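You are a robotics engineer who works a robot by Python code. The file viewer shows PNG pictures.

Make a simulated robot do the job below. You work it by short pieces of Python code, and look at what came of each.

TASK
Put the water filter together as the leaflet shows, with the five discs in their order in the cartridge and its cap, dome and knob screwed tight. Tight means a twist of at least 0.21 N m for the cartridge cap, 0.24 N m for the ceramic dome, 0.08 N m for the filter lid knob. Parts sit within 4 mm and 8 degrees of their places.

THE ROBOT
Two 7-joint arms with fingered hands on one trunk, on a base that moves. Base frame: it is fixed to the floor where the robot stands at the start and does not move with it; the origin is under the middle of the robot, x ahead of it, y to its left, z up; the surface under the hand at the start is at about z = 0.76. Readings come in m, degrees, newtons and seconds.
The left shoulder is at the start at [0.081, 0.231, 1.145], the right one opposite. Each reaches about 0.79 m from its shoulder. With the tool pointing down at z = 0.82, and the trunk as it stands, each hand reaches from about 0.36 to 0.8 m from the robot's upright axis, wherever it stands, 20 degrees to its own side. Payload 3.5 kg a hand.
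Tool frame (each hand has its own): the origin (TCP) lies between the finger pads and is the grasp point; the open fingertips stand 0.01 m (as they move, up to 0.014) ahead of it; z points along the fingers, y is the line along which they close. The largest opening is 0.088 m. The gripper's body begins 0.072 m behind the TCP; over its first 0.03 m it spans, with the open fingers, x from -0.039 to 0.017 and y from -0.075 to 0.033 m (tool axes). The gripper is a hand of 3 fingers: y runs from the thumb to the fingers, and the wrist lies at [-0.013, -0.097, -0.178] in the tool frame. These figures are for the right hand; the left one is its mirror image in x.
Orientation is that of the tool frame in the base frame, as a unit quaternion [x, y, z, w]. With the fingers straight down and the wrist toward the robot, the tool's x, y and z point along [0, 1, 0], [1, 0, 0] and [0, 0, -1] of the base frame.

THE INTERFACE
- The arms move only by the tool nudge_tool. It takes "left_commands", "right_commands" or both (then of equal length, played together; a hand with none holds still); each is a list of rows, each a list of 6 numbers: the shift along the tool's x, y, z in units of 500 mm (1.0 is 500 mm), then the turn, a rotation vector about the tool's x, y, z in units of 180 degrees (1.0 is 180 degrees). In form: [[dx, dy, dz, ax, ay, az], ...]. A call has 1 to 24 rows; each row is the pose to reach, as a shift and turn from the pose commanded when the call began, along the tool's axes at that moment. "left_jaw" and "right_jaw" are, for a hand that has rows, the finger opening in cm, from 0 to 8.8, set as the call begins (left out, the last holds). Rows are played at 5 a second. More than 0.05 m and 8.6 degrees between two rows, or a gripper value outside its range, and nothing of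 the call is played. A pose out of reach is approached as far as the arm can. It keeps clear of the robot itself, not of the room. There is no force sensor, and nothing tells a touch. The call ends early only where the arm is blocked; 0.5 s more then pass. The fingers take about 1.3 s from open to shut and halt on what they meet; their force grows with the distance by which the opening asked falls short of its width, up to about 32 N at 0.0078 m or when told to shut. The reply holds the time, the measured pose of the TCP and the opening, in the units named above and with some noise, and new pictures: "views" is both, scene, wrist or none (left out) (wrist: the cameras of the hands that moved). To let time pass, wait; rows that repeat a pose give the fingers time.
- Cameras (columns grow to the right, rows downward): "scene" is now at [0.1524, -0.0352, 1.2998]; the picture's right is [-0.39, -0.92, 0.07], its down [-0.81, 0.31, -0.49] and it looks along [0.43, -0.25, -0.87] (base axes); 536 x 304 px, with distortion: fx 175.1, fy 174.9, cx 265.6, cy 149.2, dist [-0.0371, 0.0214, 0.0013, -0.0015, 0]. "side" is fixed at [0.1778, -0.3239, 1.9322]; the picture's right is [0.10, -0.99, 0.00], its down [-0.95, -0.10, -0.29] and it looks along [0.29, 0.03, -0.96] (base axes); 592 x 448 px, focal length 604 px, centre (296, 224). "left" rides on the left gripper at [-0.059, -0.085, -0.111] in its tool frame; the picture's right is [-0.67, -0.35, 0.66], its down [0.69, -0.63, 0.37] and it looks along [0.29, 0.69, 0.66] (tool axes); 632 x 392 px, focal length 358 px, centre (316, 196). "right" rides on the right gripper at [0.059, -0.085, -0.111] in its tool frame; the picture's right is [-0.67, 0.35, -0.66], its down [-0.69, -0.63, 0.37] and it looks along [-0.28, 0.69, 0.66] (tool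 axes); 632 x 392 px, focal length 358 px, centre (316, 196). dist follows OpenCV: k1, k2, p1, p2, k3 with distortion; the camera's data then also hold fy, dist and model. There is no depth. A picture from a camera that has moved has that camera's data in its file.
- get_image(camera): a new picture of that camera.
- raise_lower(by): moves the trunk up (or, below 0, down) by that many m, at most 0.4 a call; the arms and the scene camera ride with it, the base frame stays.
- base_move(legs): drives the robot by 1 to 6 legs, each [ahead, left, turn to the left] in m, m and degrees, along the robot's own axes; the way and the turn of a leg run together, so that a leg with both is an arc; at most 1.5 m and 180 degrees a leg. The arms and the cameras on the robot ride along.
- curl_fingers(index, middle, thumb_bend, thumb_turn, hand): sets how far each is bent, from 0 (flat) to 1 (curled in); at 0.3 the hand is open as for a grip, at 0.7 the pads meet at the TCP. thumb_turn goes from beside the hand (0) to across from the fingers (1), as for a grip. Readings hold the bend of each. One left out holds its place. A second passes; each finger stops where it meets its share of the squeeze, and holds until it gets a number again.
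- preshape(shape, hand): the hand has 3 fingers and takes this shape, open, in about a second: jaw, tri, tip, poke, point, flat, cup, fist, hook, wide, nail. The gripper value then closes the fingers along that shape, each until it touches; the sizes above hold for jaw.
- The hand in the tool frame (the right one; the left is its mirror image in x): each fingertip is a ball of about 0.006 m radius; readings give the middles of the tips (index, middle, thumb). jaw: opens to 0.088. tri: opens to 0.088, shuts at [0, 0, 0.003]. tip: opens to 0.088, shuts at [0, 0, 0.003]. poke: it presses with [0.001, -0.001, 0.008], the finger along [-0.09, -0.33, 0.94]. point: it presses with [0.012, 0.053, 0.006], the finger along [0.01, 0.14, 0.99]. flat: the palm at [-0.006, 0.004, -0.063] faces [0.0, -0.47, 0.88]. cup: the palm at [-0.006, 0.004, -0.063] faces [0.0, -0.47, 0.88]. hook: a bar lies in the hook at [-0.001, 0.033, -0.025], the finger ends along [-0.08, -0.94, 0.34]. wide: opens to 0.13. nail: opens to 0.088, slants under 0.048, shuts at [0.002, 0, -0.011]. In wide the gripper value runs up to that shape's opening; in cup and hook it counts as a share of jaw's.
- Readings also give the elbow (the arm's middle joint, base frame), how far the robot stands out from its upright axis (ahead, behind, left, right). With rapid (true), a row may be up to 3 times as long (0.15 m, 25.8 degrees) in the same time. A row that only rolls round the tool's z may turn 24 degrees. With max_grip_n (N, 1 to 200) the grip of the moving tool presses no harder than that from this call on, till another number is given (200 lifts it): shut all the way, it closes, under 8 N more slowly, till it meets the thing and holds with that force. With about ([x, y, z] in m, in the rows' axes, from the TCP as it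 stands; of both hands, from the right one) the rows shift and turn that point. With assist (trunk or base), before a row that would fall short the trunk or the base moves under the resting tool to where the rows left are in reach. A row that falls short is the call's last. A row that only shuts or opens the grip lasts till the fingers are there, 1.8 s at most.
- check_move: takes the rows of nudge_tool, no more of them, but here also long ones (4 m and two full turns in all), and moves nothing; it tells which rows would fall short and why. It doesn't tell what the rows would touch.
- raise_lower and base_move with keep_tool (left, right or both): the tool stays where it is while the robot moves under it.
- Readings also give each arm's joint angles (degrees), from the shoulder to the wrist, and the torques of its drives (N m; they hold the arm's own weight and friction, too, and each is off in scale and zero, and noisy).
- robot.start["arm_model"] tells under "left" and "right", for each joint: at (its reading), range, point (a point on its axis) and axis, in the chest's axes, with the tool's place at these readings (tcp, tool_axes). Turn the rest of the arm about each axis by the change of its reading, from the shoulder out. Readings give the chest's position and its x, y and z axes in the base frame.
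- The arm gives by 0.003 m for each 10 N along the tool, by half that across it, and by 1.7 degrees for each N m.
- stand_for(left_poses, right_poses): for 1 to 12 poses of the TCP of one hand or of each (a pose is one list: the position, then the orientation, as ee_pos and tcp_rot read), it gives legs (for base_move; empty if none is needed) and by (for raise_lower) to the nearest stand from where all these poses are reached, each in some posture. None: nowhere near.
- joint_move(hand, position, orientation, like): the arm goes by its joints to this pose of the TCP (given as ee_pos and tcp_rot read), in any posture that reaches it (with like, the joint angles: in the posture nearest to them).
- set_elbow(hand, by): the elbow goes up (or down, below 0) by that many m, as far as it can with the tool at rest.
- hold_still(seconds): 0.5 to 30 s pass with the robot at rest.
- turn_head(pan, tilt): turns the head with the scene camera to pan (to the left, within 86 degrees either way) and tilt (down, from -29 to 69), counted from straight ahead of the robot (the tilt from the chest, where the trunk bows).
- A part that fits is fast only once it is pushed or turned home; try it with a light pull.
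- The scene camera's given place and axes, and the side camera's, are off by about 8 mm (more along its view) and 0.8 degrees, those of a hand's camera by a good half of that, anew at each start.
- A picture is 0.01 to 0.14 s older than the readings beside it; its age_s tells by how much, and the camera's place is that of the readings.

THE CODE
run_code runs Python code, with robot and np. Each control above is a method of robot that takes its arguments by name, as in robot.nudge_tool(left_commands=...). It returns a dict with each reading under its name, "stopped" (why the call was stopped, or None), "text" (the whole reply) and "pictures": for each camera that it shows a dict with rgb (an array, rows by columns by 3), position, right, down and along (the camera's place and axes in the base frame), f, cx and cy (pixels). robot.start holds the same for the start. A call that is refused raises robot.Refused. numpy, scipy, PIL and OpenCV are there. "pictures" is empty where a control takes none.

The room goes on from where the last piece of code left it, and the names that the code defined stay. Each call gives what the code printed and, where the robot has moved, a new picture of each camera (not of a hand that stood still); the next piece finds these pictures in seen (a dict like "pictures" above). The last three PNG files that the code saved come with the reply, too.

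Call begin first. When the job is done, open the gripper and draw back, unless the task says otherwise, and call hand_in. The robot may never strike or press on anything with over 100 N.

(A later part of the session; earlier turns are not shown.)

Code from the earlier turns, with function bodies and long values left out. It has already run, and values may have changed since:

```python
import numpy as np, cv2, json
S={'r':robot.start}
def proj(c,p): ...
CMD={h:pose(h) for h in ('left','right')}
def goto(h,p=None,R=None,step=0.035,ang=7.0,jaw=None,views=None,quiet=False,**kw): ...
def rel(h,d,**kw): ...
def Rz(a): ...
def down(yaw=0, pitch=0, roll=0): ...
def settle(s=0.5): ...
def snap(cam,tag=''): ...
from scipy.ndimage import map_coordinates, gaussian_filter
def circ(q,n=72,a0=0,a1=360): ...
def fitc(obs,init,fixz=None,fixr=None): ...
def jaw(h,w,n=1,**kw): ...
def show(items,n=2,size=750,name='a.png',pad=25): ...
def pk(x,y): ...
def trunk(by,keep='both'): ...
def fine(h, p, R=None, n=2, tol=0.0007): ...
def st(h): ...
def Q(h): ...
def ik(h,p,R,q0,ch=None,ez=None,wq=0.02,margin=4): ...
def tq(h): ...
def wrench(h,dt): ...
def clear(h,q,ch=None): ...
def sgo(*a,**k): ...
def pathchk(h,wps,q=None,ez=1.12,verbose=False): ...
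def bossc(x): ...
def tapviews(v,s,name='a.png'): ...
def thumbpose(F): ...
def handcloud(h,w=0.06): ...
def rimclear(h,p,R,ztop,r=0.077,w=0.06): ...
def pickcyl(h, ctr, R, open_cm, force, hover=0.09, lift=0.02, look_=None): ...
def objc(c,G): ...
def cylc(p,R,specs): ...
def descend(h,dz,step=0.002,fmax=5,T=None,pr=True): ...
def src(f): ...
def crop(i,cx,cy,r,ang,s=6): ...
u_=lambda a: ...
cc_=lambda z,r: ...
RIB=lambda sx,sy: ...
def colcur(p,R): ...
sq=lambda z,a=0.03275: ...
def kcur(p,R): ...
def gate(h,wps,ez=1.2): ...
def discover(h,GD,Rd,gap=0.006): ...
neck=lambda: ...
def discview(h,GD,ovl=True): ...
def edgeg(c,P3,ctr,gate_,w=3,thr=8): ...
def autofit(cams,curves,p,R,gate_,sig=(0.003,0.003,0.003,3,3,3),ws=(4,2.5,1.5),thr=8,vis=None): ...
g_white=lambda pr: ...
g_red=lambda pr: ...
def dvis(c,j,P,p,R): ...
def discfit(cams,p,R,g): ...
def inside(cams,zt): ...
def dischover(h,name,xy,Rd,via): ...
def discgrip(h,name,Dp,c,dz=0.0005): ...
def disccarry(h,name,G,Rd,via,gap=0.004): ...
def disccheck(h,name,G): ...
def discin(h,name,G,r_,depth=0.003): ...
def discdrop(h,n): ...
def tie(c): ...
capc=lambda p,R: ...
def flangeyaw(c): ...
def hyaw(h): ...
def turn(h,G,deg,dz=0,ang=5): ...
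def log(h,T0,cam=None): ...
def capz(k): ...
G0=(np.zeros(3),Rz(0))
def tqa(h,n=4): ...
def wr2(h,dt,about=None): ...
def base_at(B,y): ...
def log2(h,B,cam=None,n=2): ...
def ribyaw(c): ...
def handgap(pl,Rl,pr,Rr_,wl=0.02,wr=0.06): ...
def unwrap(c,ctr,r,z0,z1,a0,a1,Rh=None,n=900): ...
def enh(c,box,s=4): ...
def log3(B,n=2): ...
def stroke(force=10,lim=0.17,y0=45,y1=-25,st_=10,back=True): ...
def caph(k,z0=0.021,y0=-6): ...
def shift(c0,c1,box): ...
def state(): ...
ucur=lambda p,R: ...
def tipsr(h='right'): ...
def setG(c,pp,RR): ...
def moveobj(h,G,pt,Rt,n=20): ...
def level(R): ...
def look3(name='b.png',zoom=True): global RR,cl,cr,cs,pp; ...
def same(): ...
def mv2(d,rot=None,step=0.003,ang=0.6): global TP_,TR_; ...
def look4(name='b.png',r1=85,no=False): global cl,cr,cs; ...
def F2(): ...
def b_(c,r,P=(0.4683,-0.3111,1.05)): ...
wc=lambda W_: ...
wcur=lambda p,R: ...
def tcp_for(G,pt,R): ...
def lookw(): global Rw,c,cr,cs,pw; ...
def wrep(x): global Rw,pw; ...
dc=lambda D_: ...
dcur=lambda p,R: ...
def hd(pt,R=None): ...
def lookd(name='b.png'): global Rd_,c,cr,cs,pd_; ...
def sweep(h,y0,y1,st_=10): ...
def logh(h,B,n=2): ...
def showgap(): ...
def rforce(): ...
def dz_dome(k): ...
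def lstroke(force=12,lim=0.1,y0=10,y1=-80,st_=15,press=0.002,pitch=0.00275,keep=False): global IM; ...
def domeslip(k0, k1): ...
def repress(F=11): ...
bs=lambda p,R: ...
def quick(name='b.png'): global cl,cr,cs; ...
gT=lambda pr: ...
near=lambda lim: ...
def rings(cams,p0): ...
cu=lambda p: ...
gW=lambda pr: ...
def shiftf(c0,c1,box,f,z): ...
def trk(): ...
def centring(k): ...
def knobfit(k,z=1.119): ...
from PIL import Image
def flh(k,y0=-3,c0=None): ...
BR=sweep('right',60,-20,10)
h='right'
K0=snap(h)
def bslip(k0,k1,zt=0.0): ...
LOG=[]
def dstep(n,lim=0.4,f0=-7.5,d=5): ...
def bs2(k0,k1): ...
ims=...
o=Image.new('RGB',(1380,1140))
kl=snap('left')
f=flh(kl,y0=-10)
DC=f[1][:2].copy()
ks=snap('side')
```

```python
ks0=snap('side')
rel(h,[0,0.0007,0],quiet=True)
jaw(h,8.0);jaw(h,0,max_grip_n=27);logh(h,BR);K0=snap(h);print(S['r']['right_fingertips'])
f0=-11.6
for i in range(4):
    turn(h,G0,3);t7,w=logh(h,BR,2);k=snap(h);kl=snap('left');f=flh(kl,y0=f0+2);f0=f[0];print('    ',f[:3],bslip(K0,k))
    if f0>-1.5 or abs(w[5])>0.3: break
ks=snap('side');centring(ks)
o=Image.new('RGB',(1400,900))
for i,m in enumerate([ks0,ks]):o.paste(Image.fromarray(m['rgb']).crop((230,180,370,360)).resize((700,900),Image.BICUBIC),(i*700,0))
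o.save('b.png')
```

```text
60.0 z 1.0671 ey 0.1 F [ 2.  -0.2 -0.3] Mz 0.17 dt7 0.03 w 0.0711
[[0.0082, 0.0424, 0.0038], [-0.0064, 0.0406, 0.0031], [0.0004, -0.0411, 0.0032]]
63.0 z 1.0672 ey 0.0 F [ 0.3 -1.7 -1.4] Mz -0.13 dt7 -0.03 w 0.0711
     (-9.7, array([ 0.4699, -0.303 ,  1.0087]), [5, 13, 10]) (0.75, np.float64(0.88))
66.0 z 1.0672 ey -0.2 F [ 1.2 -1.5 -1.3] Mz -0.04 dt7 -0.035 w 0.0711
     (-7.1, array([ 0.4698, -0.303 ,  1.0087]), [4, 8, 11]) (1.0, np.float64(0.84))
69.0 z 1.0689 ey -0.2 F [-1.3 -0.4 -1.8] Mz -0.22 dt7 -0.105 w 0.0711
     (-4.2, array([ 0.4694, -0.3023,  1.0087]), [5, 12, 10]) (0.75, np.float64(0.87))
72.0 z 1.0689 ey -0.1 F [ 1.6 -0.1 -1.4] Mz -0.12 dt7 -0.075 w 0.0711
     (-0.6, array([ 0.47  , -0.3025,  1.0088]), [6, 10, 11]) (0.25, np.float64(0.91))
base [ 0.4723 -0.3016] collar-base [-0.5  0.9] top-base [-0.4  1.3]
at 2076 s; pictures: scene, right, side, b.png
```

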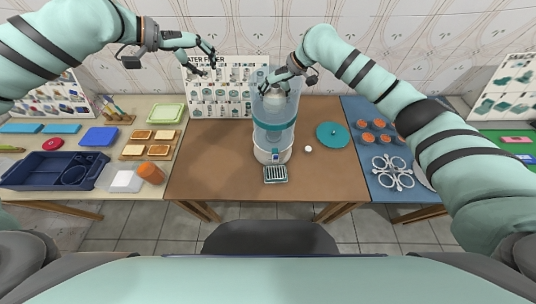

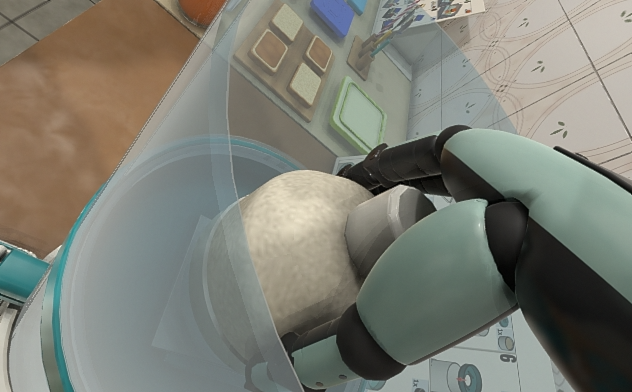

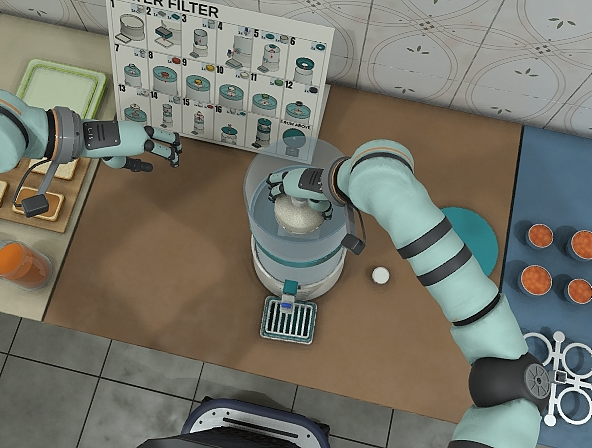

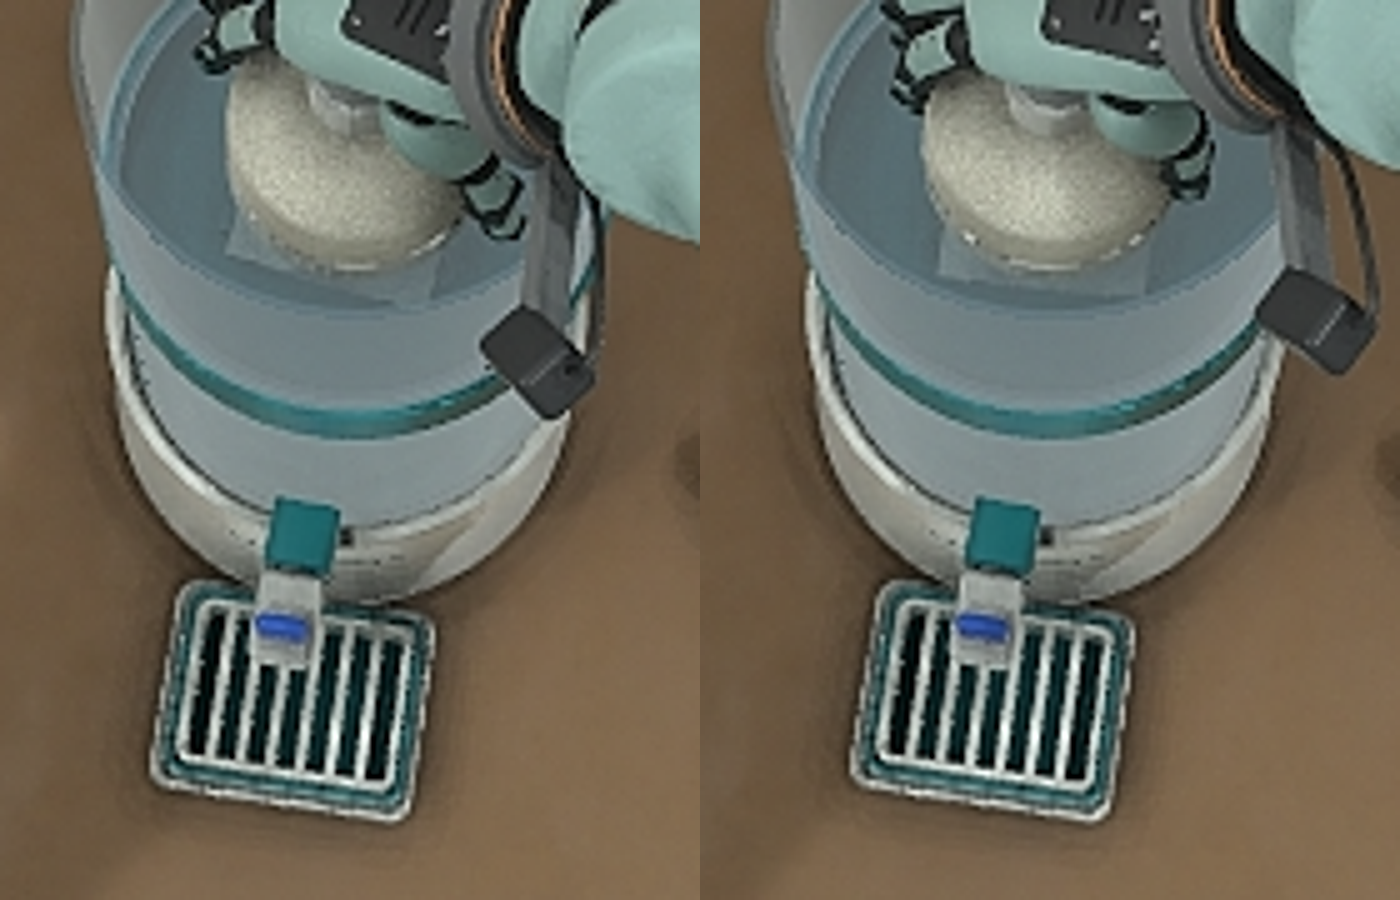

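```python
BR[72]=(BR[60][0]+(BR[60][0]-BR[40][0])*0.6,BR[60][1])
for i in range(11):
    rel(h,[0,0,-0.001],quiet=True);t7,w=logh(h,BR,1)
    if w[2]>14.5: break
t70,w=logh(h,BR,3);K0=snap(h);kl=snap('left');f=flh(kl,y0=-1);print(f[:3]);f0=f[0]
for i in range(6):
    turn(h,G0,-3);t7,w=logh(h,BR,3);k=snap(h);kl=snap('left');f=flh(kl,y0=f0);f0=f[0];print('    twist',round((t7-t70)/0.85,2),f[:3],bslip(K0,k));LOG.append((hyaw(h),t7,w,k,kl))
    if (t7-t70)/0.85>0.5 or f0<-6 or np.linalg.norm(w[:2])>6: break
```

```text
72.0 z 1.0688 ey -0.1 F [-1.7 -0.3  0.4] Mz -0.3 dt7 -0.194 w 0.0715
72.0 z 1.0686 ey 0.1 F [-0.2  1.   0.8] Mz -0.3 dt7 -0.094 w 0.071
72.0 z 1.0685 ey 0.1 F [1.  1.2 3.2] Mz -0.08 dt7 -0.154 w 0.0706
72.0 z 1.0684 ey 0.1 F [0.  0.9 4.5] Mz -0.21 dt7 -0.174 w 0.0706
72.0 z 1.0684 ey 0.1 F [1.6 0.7 7. ] Mz -0.07 dt7 -0.204 w 0.0703
72.0 z 1.0682 ey 0.1 F [4.  1.  9.4] Mz -0.04 dt7 -0.174 w 0.0695
72.0 z 1.068 ey 0.1 F [ 1.4  0.  11.7] Mz -0.34 dt7 -0.144 w 0.0691
72.0 z 1.068 ey 0.2 F [ 1.1  0.5 13.7] Mz -0.31 dt7 -0.204 w 0.0701
72.0 z 1.0673 ey 0.2 F [ 1.5  0.5 15. ] Mz -0.18 dt7 -0.174 w 0.0701
72.0 z 1.0673 ey 0.2 F [ 2.2  1.1 15.4] Mz -0.1 dt7 -0.187 w 0.0701
(-0.9, array([ 0.469 , -0.303 ,  1.0088]), [6, 14, 11])
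69.0 z 1.067 ey 0.9 F [-0.2  0.1 15.5] Mz 0.05 dt7 0.073 w 0.069
    twist 0.31 (-0.9, array([ 0.4695, -0.303 ,  1.0087]), [5, 12, 10]) (-1.5, np.float64(0.86))
66.0 z 1.067 ey 1.2 F [ 2.1  0.7 15.2] Mz 0.47 dt7 0.24 w 0.0691
    twist 0.5 (-1.4, array([ 0.4694, -0.3031,  1.0088]), [6, 8, 12]) (-1.75, np.float64(0.83))
at 2088 s; pictures: scene, right, side
```

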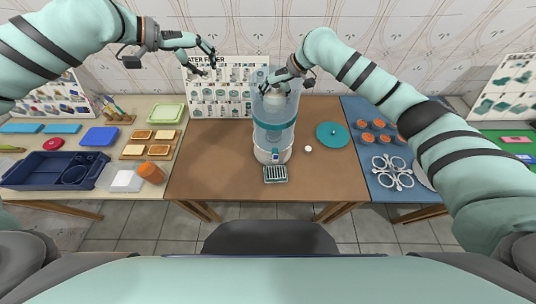

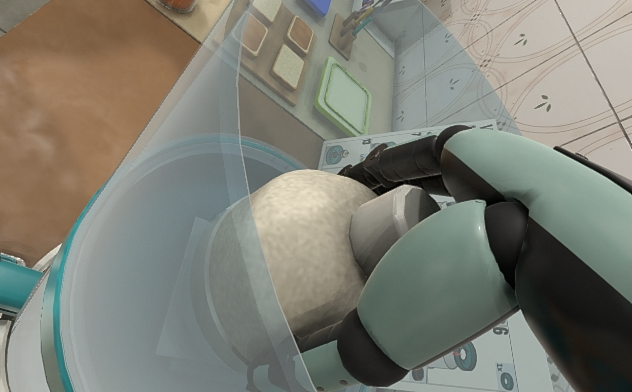

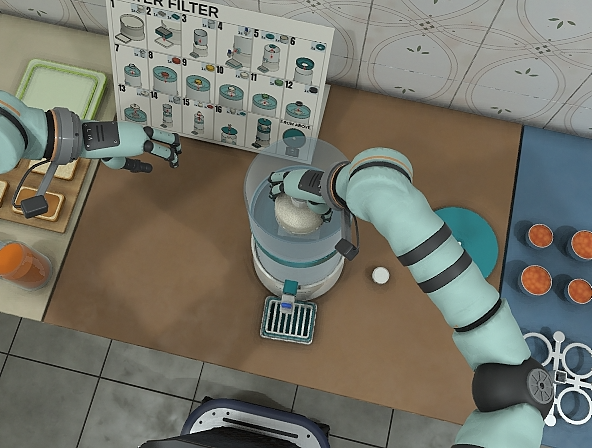

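```python
turn(h,G0,2.0)
for i in range(10):
    rel(h,[0,0,0.001],quiet=True);t7,w=logh(h,BR,1)
    if w[2]<2: break
jaw(h,8.8,n=3);settle();logh(h,BR)
kl=snap('left');f=flh(kl,y0=-2);print(f[:3]);DC=f[1][:2].copy()
T=tq(h)
for i in range(5):
    rel(h,[0,0,0.012],step=0.006,quiet=True);print(wrench(h,tq(h)-T)[:3].round(1))
rel(h,[0,0,0.06],step=0.015)
gate(h,[(np.array([0.468,-0.305,1.22]),down(62)),(np.array([0.42,-0.49,1.2]),down(66,28))],ez=1.25)
sgo(h,np.array([0.468,-0.305,1.22]),down(62),cmin=0)
sgo(h,np.array([0.42,-0.50,1.2]),down(66,28),cmin=0)
ks=snap('side');centring(ks);print(knobfit(ks),flh(ks,y0=-2)[:3])
Image.fromarray(ks['rgb']).crop((220,120,400,360)).resize((900,1200),Image.BICUBIC).save('b.png')
```

```text
68.0 z 1.0672 ey 0.9 F [ 3.5  1.4 12.7] Mz 0.43 dt7 0.161 w 0.0703
68.0 z 1.0671 ey 0.7 F [ 3.2  0.8 12. ] Mz 0.39 dt7 0.091 w 0.0696
68.0 z 1.0673 ey 0.6 F [ 2.   1.6 10.3] Mz 0.24 dt7 0.011 w 0.0699
68.0 z 1.0675 ey 0.5 F [2.3 2.2 8. ] Mz 0.2 dt7 -0.029 w 0.07
68.0 z 1.0676 ey 0.5 F [0.5 1.1 5.6] Mz 0.07 dt7 0.001 w 0.0704
68.0 z 1.0677 ey 0.5 F [0.9 1.2 3.3] Mz 0.11 dt7 -0.019 w 0.0702
68.0 z 1.0683 ey 0.5 F [0.3 0.7 1.5] Mz 0.12 dt7 0.011 w 0.0702
68.0 z 1.0673 ey 0.3 F [ 0.1 -0.3 -0.3] Mz -0.03 dt7 -0.014 w 0.0868
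(-1.3, array([ 0.4696, -0.3031,  1.0088]), [5, 12, 10])
[-1.1  0.2  0.2]
[-1.1 -0.1 -1. ]
[ 0.3  0.7 -0.2]
[-1.9  0.2 -0.2]
[-1.2  0.7  0.1]
right p [ 0.472  -0.3025  1.1887] err [-0.4  0.3 -0.7] [-0.1  0.2  0.3] w 0.0868 elb [ 0.24 -0.57  1.26]
right gate err 0.0 j4 80 94 end [ 52.  70. -33.  92. 149. -69. -34.]
right p [ 0.4673 -0.3047  1.2178] err [-0.7  0.3 -2.2] [-0.1  0.4 -0. ] w 0.0868 elb [ 0.24 -0.58  1.29]
right p [ 0.4204 -0.5021  1.2001] err [ 0.4 -2.1  0.1] [-0.2  0.4  0.1] w 0.0868 elb [ 0.11 -0.71  1.19]
base [ 0.4722 -0.3016] collar-base [-0.8  0.8] top-base [-0.8  0.6]
(array([ 0.47  , -0.3021,  1.119 ]), [29]) (-1.3, array([ 0.4705, -0.3024,  1.0086]), [9, 22, 8])
at 2106 s; pictures: scene, right, side, b.png
```

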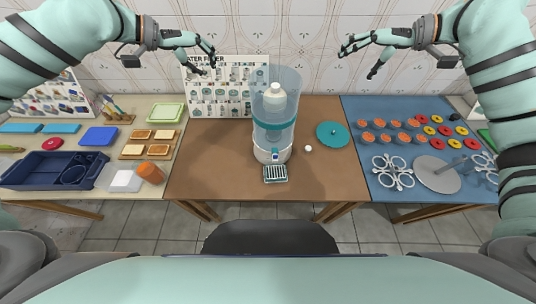

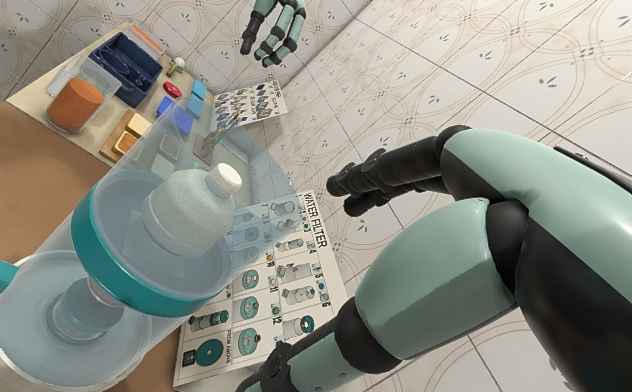

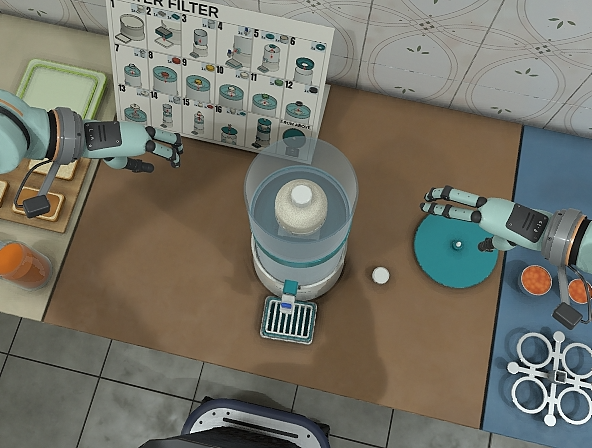

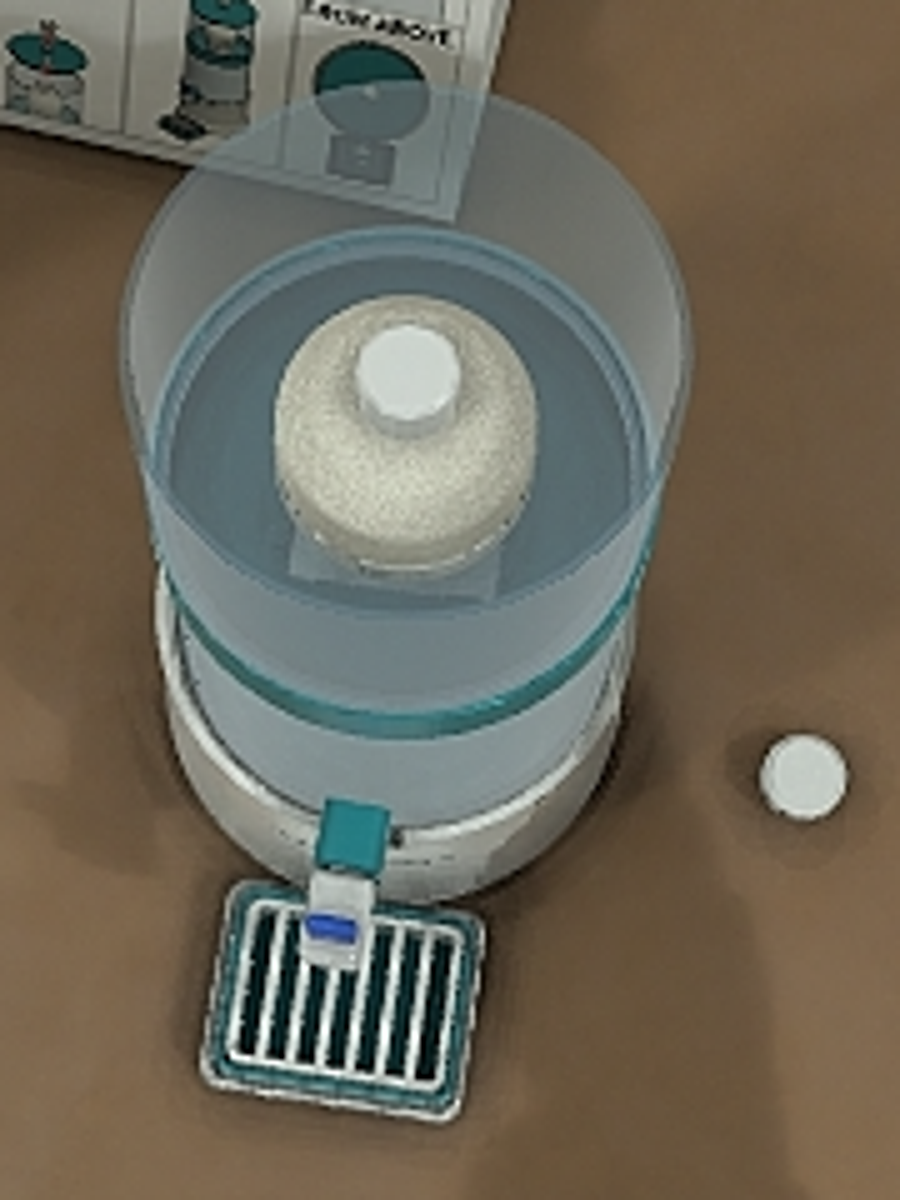

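```python
LID=np.array([0.5188,-0.6122]);KN=np.array([0.443,-0.4645])
print(S['r']['trunk travel left (down, up)'],S['r']['chest position'])
for y in (60,40,20,0,-20):
    for P_ in (np.r_[LID,0.78],np.r_[KN,0.775]):
        q2,e,el=ik('right',P_,down(y),np.array([60,55,-42,100,110,-70,10.]),ez=1.1)
        print(y,P_,q2.round(0),round(e,1),el.round(2),clear('right',q2))
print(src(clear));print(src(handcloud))
```

```text
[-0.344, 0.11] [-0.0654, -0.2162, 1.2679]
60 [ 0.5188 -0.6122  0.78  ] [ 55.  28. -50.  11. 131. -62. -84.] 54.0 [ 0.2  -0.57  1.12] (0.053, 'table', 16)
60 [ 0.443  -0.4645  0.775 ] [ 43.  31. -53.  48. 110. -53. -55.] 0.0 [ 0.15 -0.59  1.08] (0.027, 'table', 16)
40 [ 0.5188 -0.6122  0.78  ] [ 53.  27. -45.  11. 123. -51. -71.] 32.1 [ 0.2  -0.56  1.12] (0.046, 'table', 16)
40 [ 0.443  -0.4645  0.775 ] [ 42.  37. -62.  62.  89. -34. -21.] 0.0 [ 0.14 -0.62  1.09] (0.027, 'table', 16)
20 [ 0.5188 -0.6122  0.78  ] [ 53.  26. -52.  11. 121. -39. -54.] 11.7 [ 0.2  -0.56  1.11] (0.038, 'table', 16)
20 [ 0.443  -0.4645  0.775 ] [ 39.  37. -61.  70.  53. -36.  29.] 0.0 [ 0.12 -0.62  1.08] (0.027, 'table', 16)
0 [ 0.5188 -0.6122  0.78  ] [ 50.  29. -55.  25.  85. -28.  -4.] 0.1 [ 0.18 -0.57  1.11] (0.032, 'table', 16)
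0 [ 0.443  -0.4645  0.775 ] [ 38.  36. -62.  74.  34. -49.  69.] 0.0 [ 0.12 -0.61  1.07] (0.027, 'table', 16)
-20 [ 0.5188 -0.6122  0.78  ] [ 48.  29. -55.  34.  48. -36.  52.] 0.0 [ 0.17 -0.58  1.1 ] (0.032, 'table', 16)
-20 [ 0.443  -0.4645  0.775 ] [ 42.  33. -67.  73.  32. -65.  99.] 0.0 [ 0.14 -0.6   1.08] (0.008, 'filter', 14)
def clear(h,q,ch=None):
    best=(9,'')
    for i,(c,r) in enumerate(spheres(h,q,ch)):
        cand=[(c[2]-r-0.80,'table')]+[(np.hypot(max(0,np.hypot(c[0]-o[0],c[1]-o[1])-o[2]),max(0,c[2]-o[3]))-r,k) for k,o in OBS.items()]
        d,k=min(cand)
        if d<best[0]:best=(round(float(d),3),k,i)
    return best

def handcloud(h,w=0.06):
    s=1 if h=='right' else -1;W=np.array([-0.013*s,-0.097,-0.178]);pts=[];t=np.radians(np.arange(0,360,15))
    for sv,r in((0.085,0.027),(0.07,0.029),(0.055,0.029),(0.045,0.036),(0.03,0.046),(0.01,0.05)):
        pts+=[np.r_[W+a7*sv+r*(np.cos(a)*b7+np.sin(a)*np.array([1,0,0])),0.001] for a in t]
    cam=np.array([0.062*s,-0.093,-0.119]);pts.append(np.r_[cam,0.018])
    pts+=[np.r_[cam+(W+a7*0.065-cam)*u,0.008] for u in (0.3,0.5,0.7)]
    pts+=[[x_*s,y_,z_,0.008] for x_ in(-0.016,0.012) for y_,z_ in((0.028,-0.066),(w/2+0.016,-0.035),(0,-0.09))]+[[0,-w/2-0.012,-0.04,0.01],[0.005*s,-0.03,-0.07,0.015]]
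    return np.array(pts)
at 2106 s; pictures: none, as the robot has not moved
```

```python
gate(h,[(np.array([0.47,-0.58,1.05]),down(30))],ez=1.15)
sgo(h,np.array([0.47,-0.58,1.05]),down(30),ez=1.08)
trunk(-0.15);st('left');st('right');print(Q('left'),Q('right'))
```

```text
right gate err 0.0 j4 84 91 end [ 42.  51. -19.  84.  95. -87.   9.]
right p [ 0.469 -0.582  1.049] err [-1. -2. -1.] [-0.3  0.2 -0.1] w 0.0868 elb [ 0.11 -0.7   1.19]
[] None [-0.0228, -0.2226, 1.1178] [-0.194, 0.26] [0.618, 0.248, 0.545, 0.56]
left p [ 0.4678 -0.116   1.1952] err [-2.2 -1.   5.2] [0.1 0.  0.1] w 0.0246 elb [0.27 0.22 1.19]
right p [ 0.4693 -0.5825  1.0493] err [-0.7 -2.5 -0.7] [-0.4 -0.   0.1] w 0.0868 elb [ 0.14 -0.73  1.11]
[ 88.6  79.  -40.5 100.7 142.6 -74.    4.4] [ 64.5  74.2 -26.5  95.8 117.8 -92.7  24.9]
at 2112 s; pictures: scene, right, side
```

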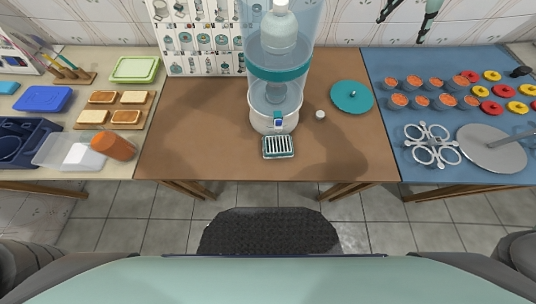

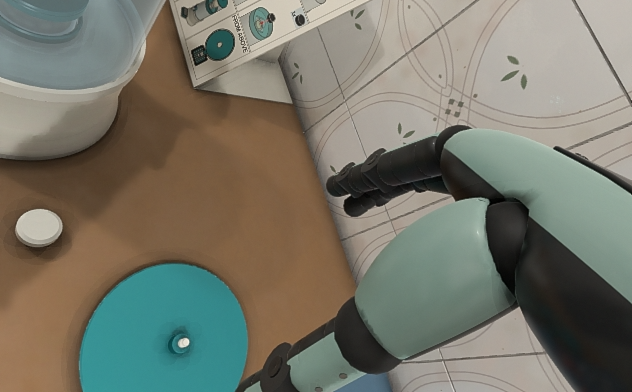

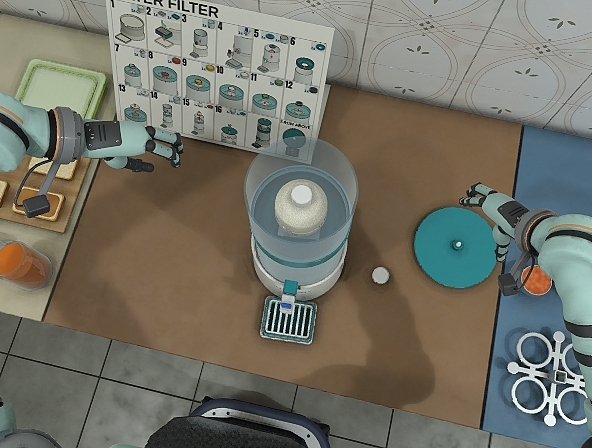

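```python
W=[(np.r_[LID+[-0.02,0.0],0.90],down(30)),(np.r_[LID,0.83],down(30)),(np.r_[LID,0.83],down(-10))]
pathchk(h,W,ez=1.06)
VL=[snap(h)]
sgo(h,*W[0],ez=1.0);settle();VL.append(snap(h))
sgo(h,*W[1],ez=1.0);settle();VL.append(snap(h))
Image.fromarray(VL[1]['rgb']).resize((1264,784),Image.LANCZOS).save('b.png')
Image.fromarray(VL[2]['rgb']).resize((1264,784),Image.LANCZOS).save('c.png')
```

```text
right max err 0.0 j4 77 94 min clear (0.082, 'table', 16) end [ 60.  67. -57.  90.  69. -63.  66.]
right p [ 0.4981 -0.6141  0.8983] err [-0.7 -1.9 -1.7] [-0.2  0.3 -0. ] w 0.0868 elb [ 0.14 -0.72  1.03]
right p [ 0.5187 -0.6141  0.8291] err [-0.1 -1.9 -0.9] [-0.2  0.3 -0. ] w 0.0868 elb [ 0.15 -0.7   1.  ]
at 2117 s; pictures: scene, right, side, b.png, c.png
```

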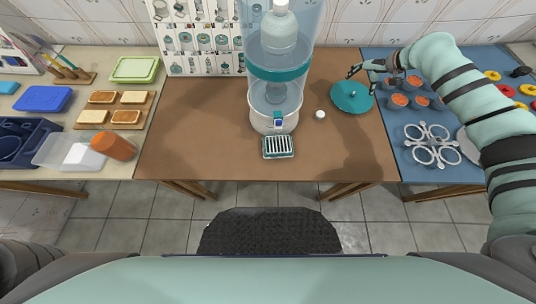

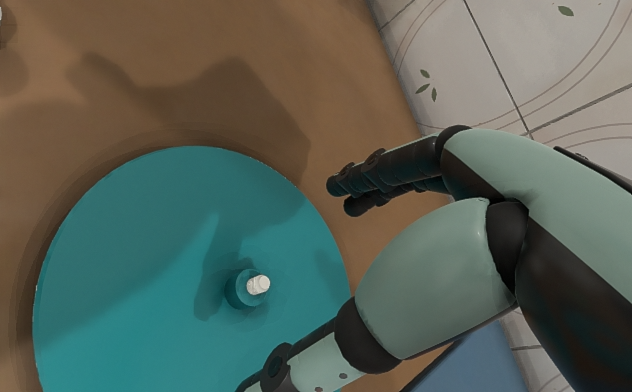

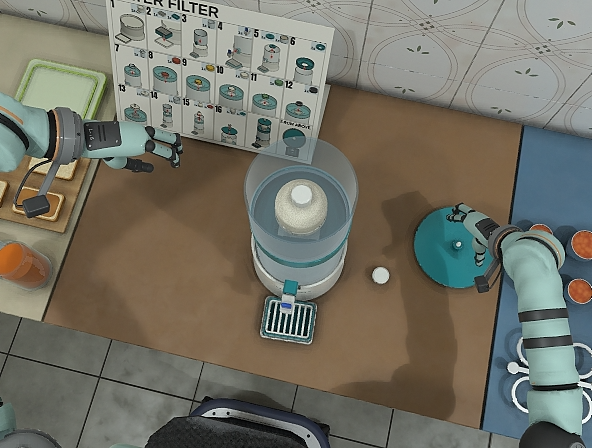

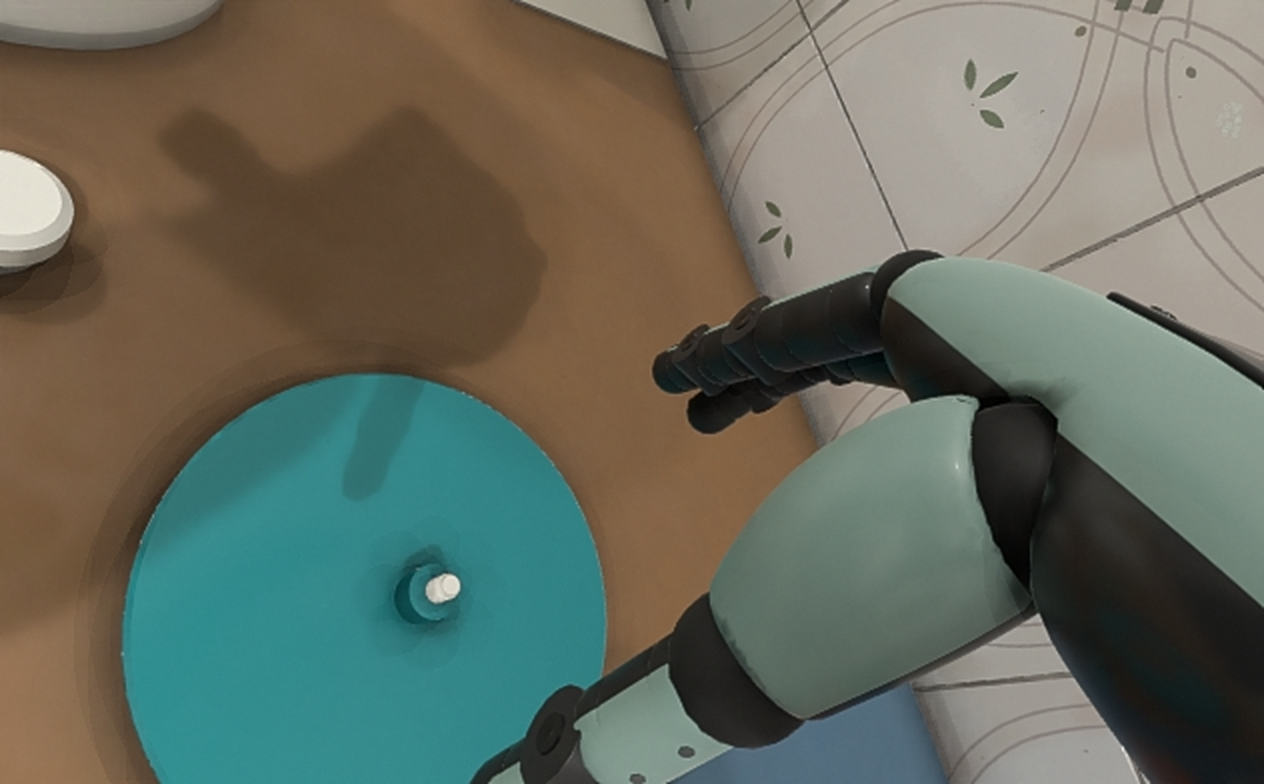

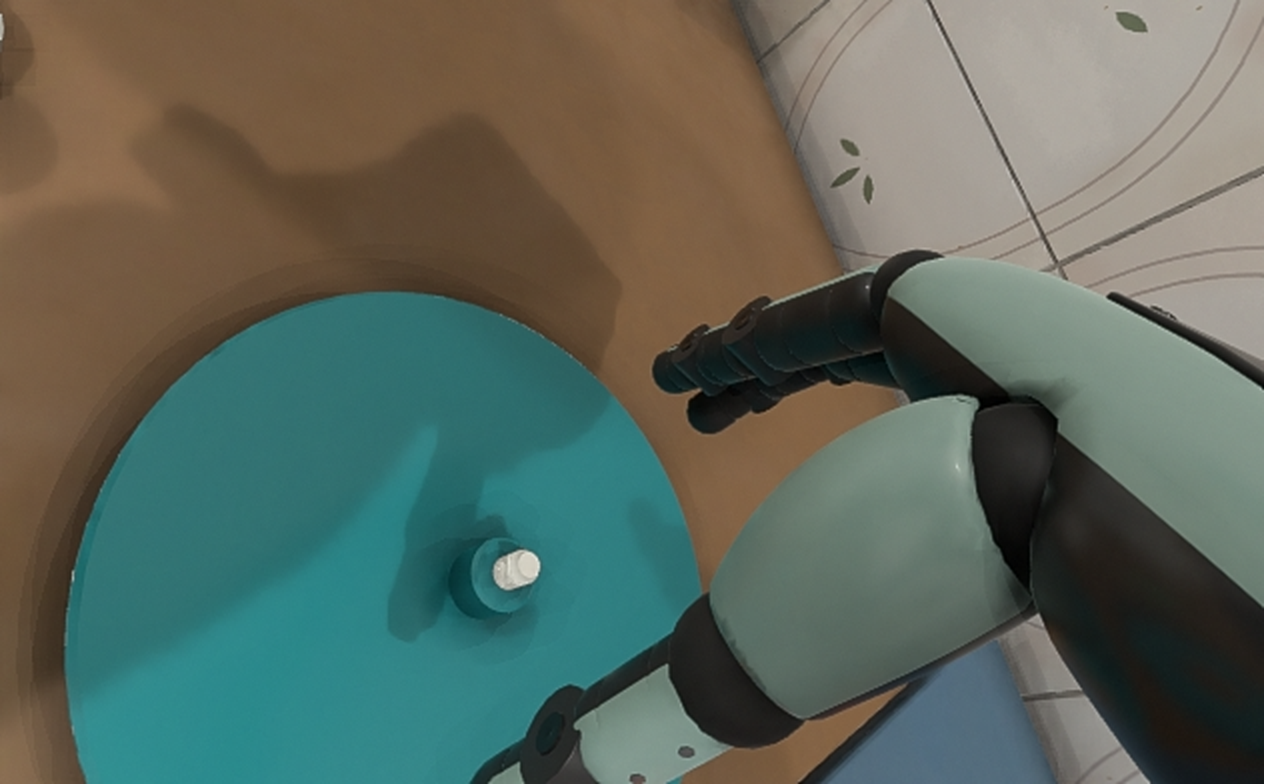

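```python
sgo(h,np.r_[LID,0.82],down(-15),ez=0.98);settle();VL.append(snap(h))
sgo(h,np.r_[LID,0.82],down(65),ez=0.98);settle();VL.append(snap(h))
cur=[circ([LID[0],LID[1],0.768,0.0832],90),circ([LID[0],LID[1],0.768,0.009],40),circ([LID[0],LID[1],0.781,0.009],40),circ([LID[0],LID[1],0.790,0.004],40)]
its=[]
for k in VL[2:]:
    u=np.ravel(proj(k,np.r_[LID,0.778]));b=[int(u[0]-45),int(u[1]-45),int(u[0]+45),int(u[1]+45)]
    its.append((k,cur[1:],b))
its+=[(i[0],i[1],i[2],'no') for i in its]
show(its,n=3,size=500,name='b.png')
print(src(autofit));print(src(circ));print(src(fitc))
```

```text
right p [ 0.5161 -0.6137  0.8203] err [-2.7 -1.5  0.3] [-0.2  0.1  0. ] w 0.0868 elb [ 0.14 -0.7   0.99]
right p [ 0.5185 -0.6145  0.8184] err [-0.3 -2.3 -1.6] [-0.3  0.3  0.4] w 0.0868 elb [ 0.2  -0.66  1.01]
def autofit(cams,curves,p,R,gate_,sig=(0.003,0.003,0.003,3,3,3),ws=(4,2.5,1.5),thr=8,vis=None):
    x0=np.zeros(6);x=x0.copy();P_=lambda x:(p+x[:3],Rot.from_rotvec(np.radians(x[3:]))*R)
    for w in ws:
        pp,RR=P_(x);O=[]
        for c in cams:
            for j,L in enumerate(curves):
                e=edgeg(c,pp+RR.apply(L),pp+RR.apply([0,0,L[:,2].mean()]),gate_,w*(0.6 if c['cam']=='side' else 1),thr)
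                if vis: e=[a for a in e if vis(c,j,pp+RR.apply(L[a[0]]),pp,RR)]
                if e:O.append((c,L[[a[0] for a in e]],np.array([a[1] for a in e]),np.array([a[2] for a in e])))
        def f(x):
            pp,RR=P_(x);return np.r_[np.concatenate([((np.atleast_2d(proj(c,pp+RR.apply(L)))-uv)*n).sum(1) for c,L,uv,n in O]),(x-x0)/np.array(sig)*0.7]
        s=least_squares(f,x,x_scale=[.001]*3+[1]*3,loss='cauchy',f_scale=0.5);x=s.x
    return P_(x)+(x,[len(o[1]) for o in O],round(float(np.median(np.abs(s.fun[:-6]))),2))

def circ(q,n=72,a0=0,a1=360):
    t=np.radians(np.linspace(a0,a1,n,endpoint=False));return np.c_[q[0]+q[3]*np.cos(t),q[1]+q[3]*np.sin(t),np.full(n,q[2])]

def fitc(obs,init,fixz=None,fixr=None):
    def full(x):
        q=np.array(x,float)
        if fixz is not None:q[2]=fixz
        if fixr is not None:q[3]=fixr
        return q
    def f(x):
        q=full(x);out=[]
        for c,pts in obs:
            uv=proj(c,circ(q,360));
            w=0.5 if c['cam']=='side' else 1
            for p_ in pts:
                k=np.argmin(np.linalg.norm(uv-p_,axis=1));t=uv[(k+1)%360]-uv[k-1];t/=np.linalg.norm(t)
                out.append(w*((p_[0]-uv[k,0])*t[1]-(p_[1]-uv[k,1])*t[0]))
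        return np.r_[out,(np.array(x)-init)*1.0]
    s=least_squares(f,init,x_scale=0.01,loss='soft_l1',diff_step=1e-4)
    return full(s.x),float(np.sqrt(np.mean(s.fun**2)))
at 2124 s; pictures: scene, right, side, b.png
```

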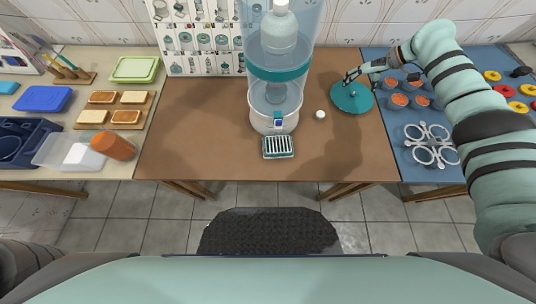

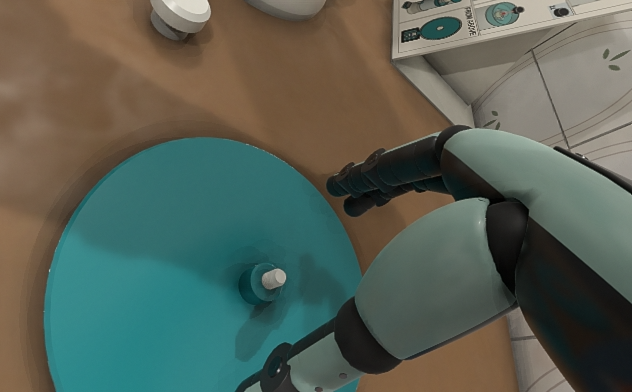

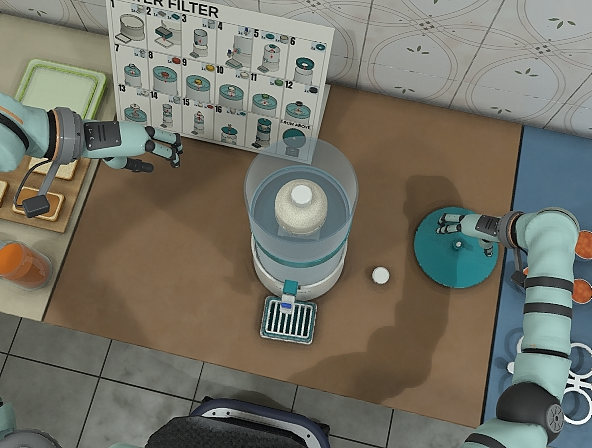

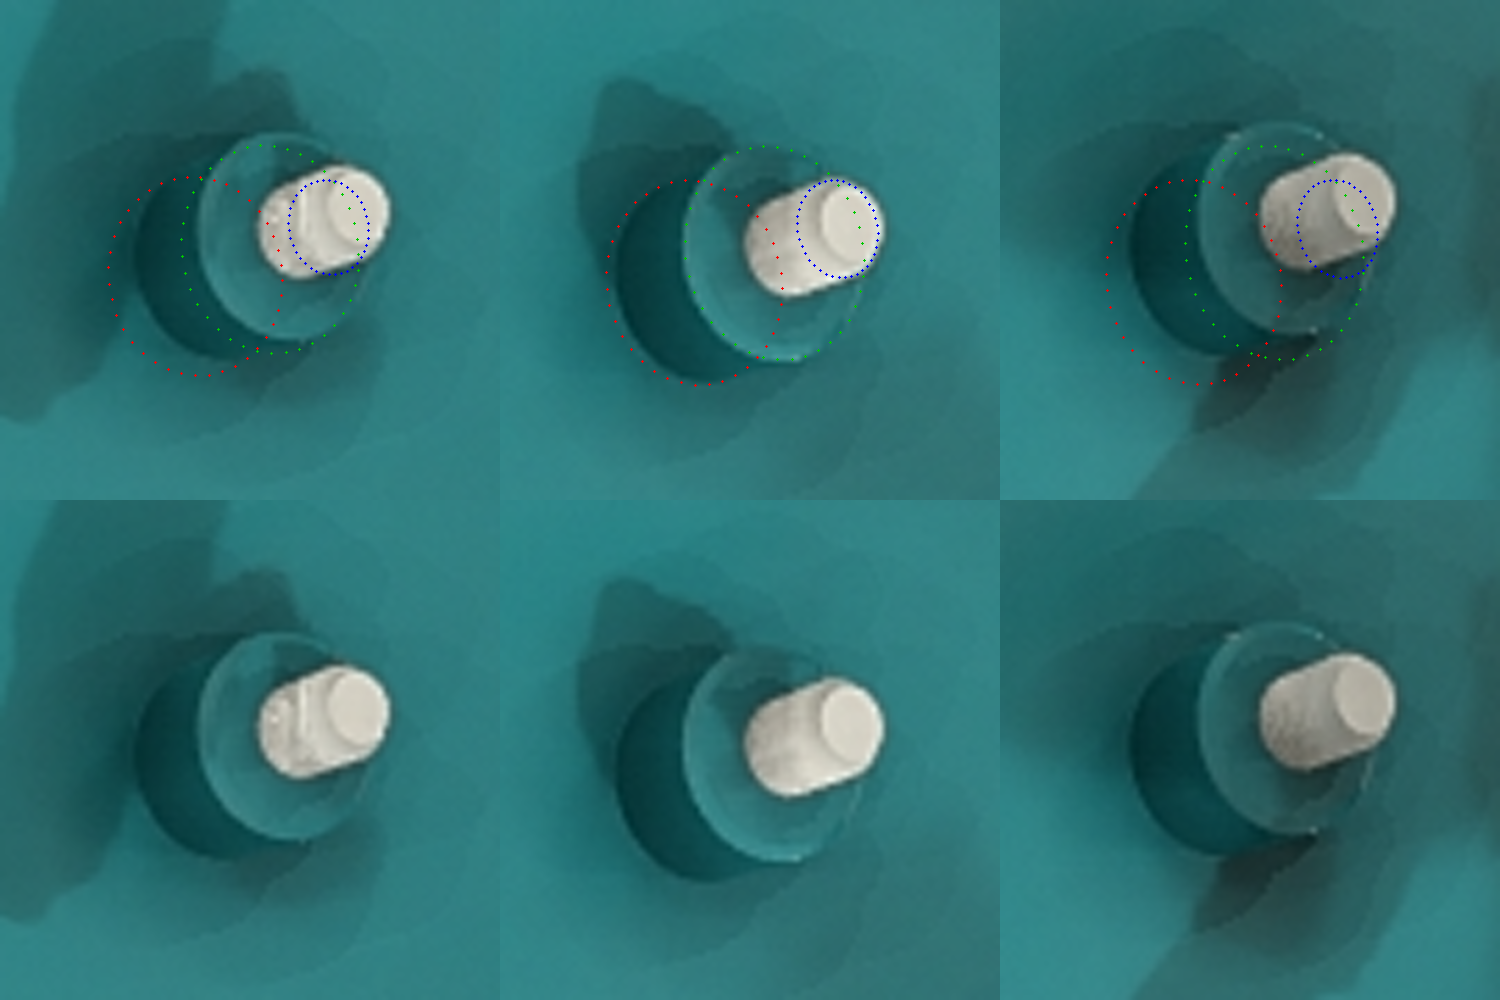

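```python
def ob(*groups):
    o=[]
    for g in groups:
        r=[pk(*p_) for p_ in g];o.append((r[0][0],np.array([[a[1],a[2]] for a in r])))
    return o
bt=ob([(275,131),(225,150),(199,215),(215,285),(255,328),(295,339),(340,322)],[(760,146),(710,168),(684,235),(700,305),(745,350),(785,361),(830,340)],[(1275,121),(1225,143),(1199,205),(1213,275),(1255,320),(1298,334)])
bb=ob([(150,205),(135,255),(155,315),(195,350),(225,357)],[(635,215),(617,275),(635,335),(680,375),(710,381)],[(1150,190),(1131,245),(1148,305),(1190,347),(1222,354)])
stp=ob([(355,168),(330,190),(335,230),(362,246),(388,222),(383,185)],[(850,182),(822,205),(828,245),(855,263),(883,235),(876,200)],[(1360,155),(1333,180),(1340,218),(1367,236),(1395,207),(1388,173)])
sb=ob([(272,195),(259,230),(275,268),(300,279)],[(760,210),(745,245),(762,285),(790,296)],[(1274,183),(1259,218),(1275,258),(1303,270)])
for n_,o_,z,r_ in(('boss bottom',bb,.768,.009),('boss top',bt,.781,.009),('stud bottom',sb,.781,.004),('stud top',stp,.79,.0035)): print(n_,fitc(o_,np.array([LID[0],LID[1],z,r_])))
q=autofit(VL[1:],[circ([0,0,0,0.0832],180)],np.r_[LID,0.768],Rz(0),gT,sig=(.004,.004,.004,.01,.01,.01),ws=(6,3,2),thr=8);print(q)
W=[(np.r_[LID,0.86],down(60)),(np.array([0.43,-0.52,0.83]),down(60,20))]
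pathchk(h,W,ez=1.02)
```

```text
boss bottom (array([ 0.5179, -0.6109,  0.7734,  0.0089]), 0.9275333354101079)
boss top (array([ 0.5179, -0.6109,  0.7841,  0.0089]), 0.8886419503357628)
stud bottom (array([ 0.5178, -0.611 ,  0.7853,  0.0039]), 0.9166102882406275)
stud top (array([ 0.5179, -0.6108,  0.7949,  0.0032]), 0.965382879046358)
(array([ 0.5187, -0.6111,  0.7704]), Rotation.from_matrix(array([[ 0.9999,  0.    ,  0.0112],
                            [-0.    ,  1.    , -0.    ],
                            [-0.0112,  0.    ,  0.9999]])), array([-0.0001,  0.0011,  0.0024,  0.0004,  0.6428, -0.    ]), [116, 56, 103, 101], 0.33)
right max err 0.0 j4 59 94 min clear (0.061, 'rack', 12) end [ 37.  68. -37.  94. 134. -51. -51.]
at 2124 s; pictures: none, as the robot has not moved
```

```python
W=[(np.r_[LID,0.87],down(45)),(np.r_[KN,0.86],down(45)),(np.r_[KN,0.815],down(45)),(np.r_[KN,0.815],down(15))]
pathchk(h,W,ez=1.02)
VK=[]
sgo(h,*W[0],ez=0.98);sgo(h,*W[1],ez=0.98);settle();VK.append(snap(h))
sgo(h,*W[2],ez=0.98);settle();VK.append(snap(h))
its=[]
for k in [VL[4]]+VK:
    u=np.ravel(proj(k,np.r_[KN,0.772]));b=[int(u[0]-55),int(u[1]-55),int(u[0]+55),int(u[1]+55)]
    its.append((k,[circ([KN[0],KN[1],0.782,0.015],40),circ([KN[0],KN[1],0.760,0.009],40)],b))
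its+=[(i[0],i[1],i[2],'no') for i in its]
show(its,n=3,size=500,name='b.png')
```

```text
right max err 0.0 j4 61 113 min clear (0.049, 'filter', 16) end [ 52.  62. -53. 113.  63. -68.  62.]
right p [ 0.5169 -0.6145  0.8688] err [-1.9 -2.3 -1.2] [-0.1  0.  -0. ] w 0.0868 elb [ 0.17 -0.7   1.02]
right p [ 0.4402 -0.4666  0.858 ] err [-2.8 -2.1 -2. ] [-0.3  0.2  0.1] w 0.0868 elb [ 0.14 -0.71  1.  ]
right p [ 0.4407 -0.4688  0.8131] err [-2.3 -4.3 -1.9] [-0.2  0.3  0.1] w 0.0868 elb [ 0.15 -0.72  1.04]
Traceback (most recent call last):
  File "code297", line 11, in <module>
    show(its,n=3,size=500,name='b.png')
    ~~~~^^^^^^^^^^^^^^^^^^^^^^^^^^^^^^^
  File "code30", line 11, in show
    ims.append(ov(c,curves,box=box,size=size));PAN.append(((k%n)*size,(k//n)*size,size,c,box,size/max(box[2]-box[0],box[3]-box[1])))
               ~~^^^^^^^^^^^^^^^^^^^^^^^^^^^^
  File "code19", line 50, in ov
    im=cv2.resize(c['rgb'][y0:y1,x0:x1],None,fx=scale,fy=scale,interpolation=cv2.INTER_CUBIC).copy()
       ~~~~~~~~~~^^^^^^^^^^^^^^^^^^^^^^^^^^^^^^^^^^^^^^^^^^^^^^^^^^^^^^^^^^^^^^^^^^^^^^^^^^^^
cv2.error: OpenCV(4.12.0) /io/opencv/modules/imgproc/src/resize.cpp:4208: error: (-215:Assertion failed) !ssize.empty() in function 'resize'
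at 2131 s; pictures: scene, right, side
```

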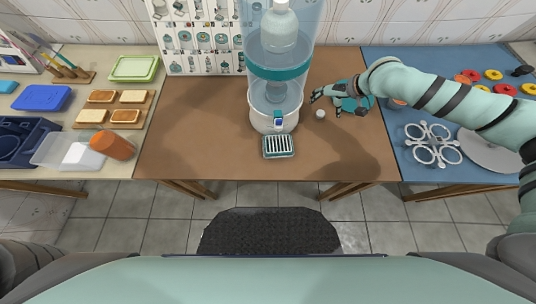

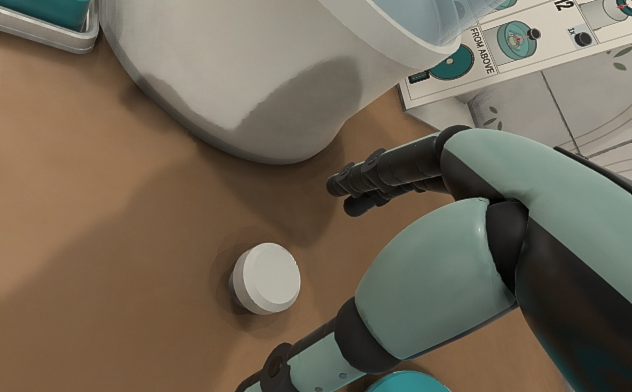

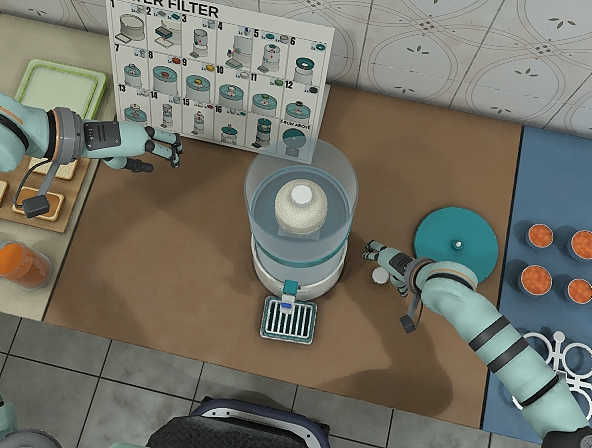

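```python
W=[(np.array([0.45,-0.50,0.85]),down(45,10)),(np.array([0.46,-0.515,0.82]),down(45,35))]
pathchk(h,W,ez=1.04)
sgo(h,*W[0],ez=1.0);sgo(h,*W[1],ez=1.0);settle();VK.append(snap(h))
def box(k,P,s):
    u=np.ravel(proj(k,P));H,W_=k['rgb'].shape[:2];x=int(np.clip(u[0]-s,0,W_-2*s));y=int(np.clip(u[1]-s,0,H-2*s));return [x,y,x+2*s,y+2*s]
its=[]
for k in [VL[4]]+VK[1:]:
    its.append((k,[circ([KN[0],KN[1],0.782,0.015],40),circ([KN[0],KN[1],0.760,0.009],40)],box(k,np.r_[KN,0.772],55)))
its+=[(i[0],i[1],i[2],'no') for i in its]
show(its,n=3,size=500,name='b.png')
```

```text
right max err 0.0 j4 94 105 min clear (0.017, 'rack', 12) end [ 34.  68. -42.  94. 157. -25. -83.]
right p [ 0.4482 -0.5025  0.8491] err [-1.8 -2.5 -0.9] [-0.3  0.4  0.2] w 0.0868 elb [ 0.11 -0.74  1.05]
  near (0.018, 'rack', 12)
right p [ 0.4586 -0.5183  0.819 ] err [-1.4 -3.3 -1. ] [-0.3  0.4  0. ] w 0.0868 elb [ 0.08 -0.74  1.01]
at 2136 s; pictures: scene, right, side, b.png
```

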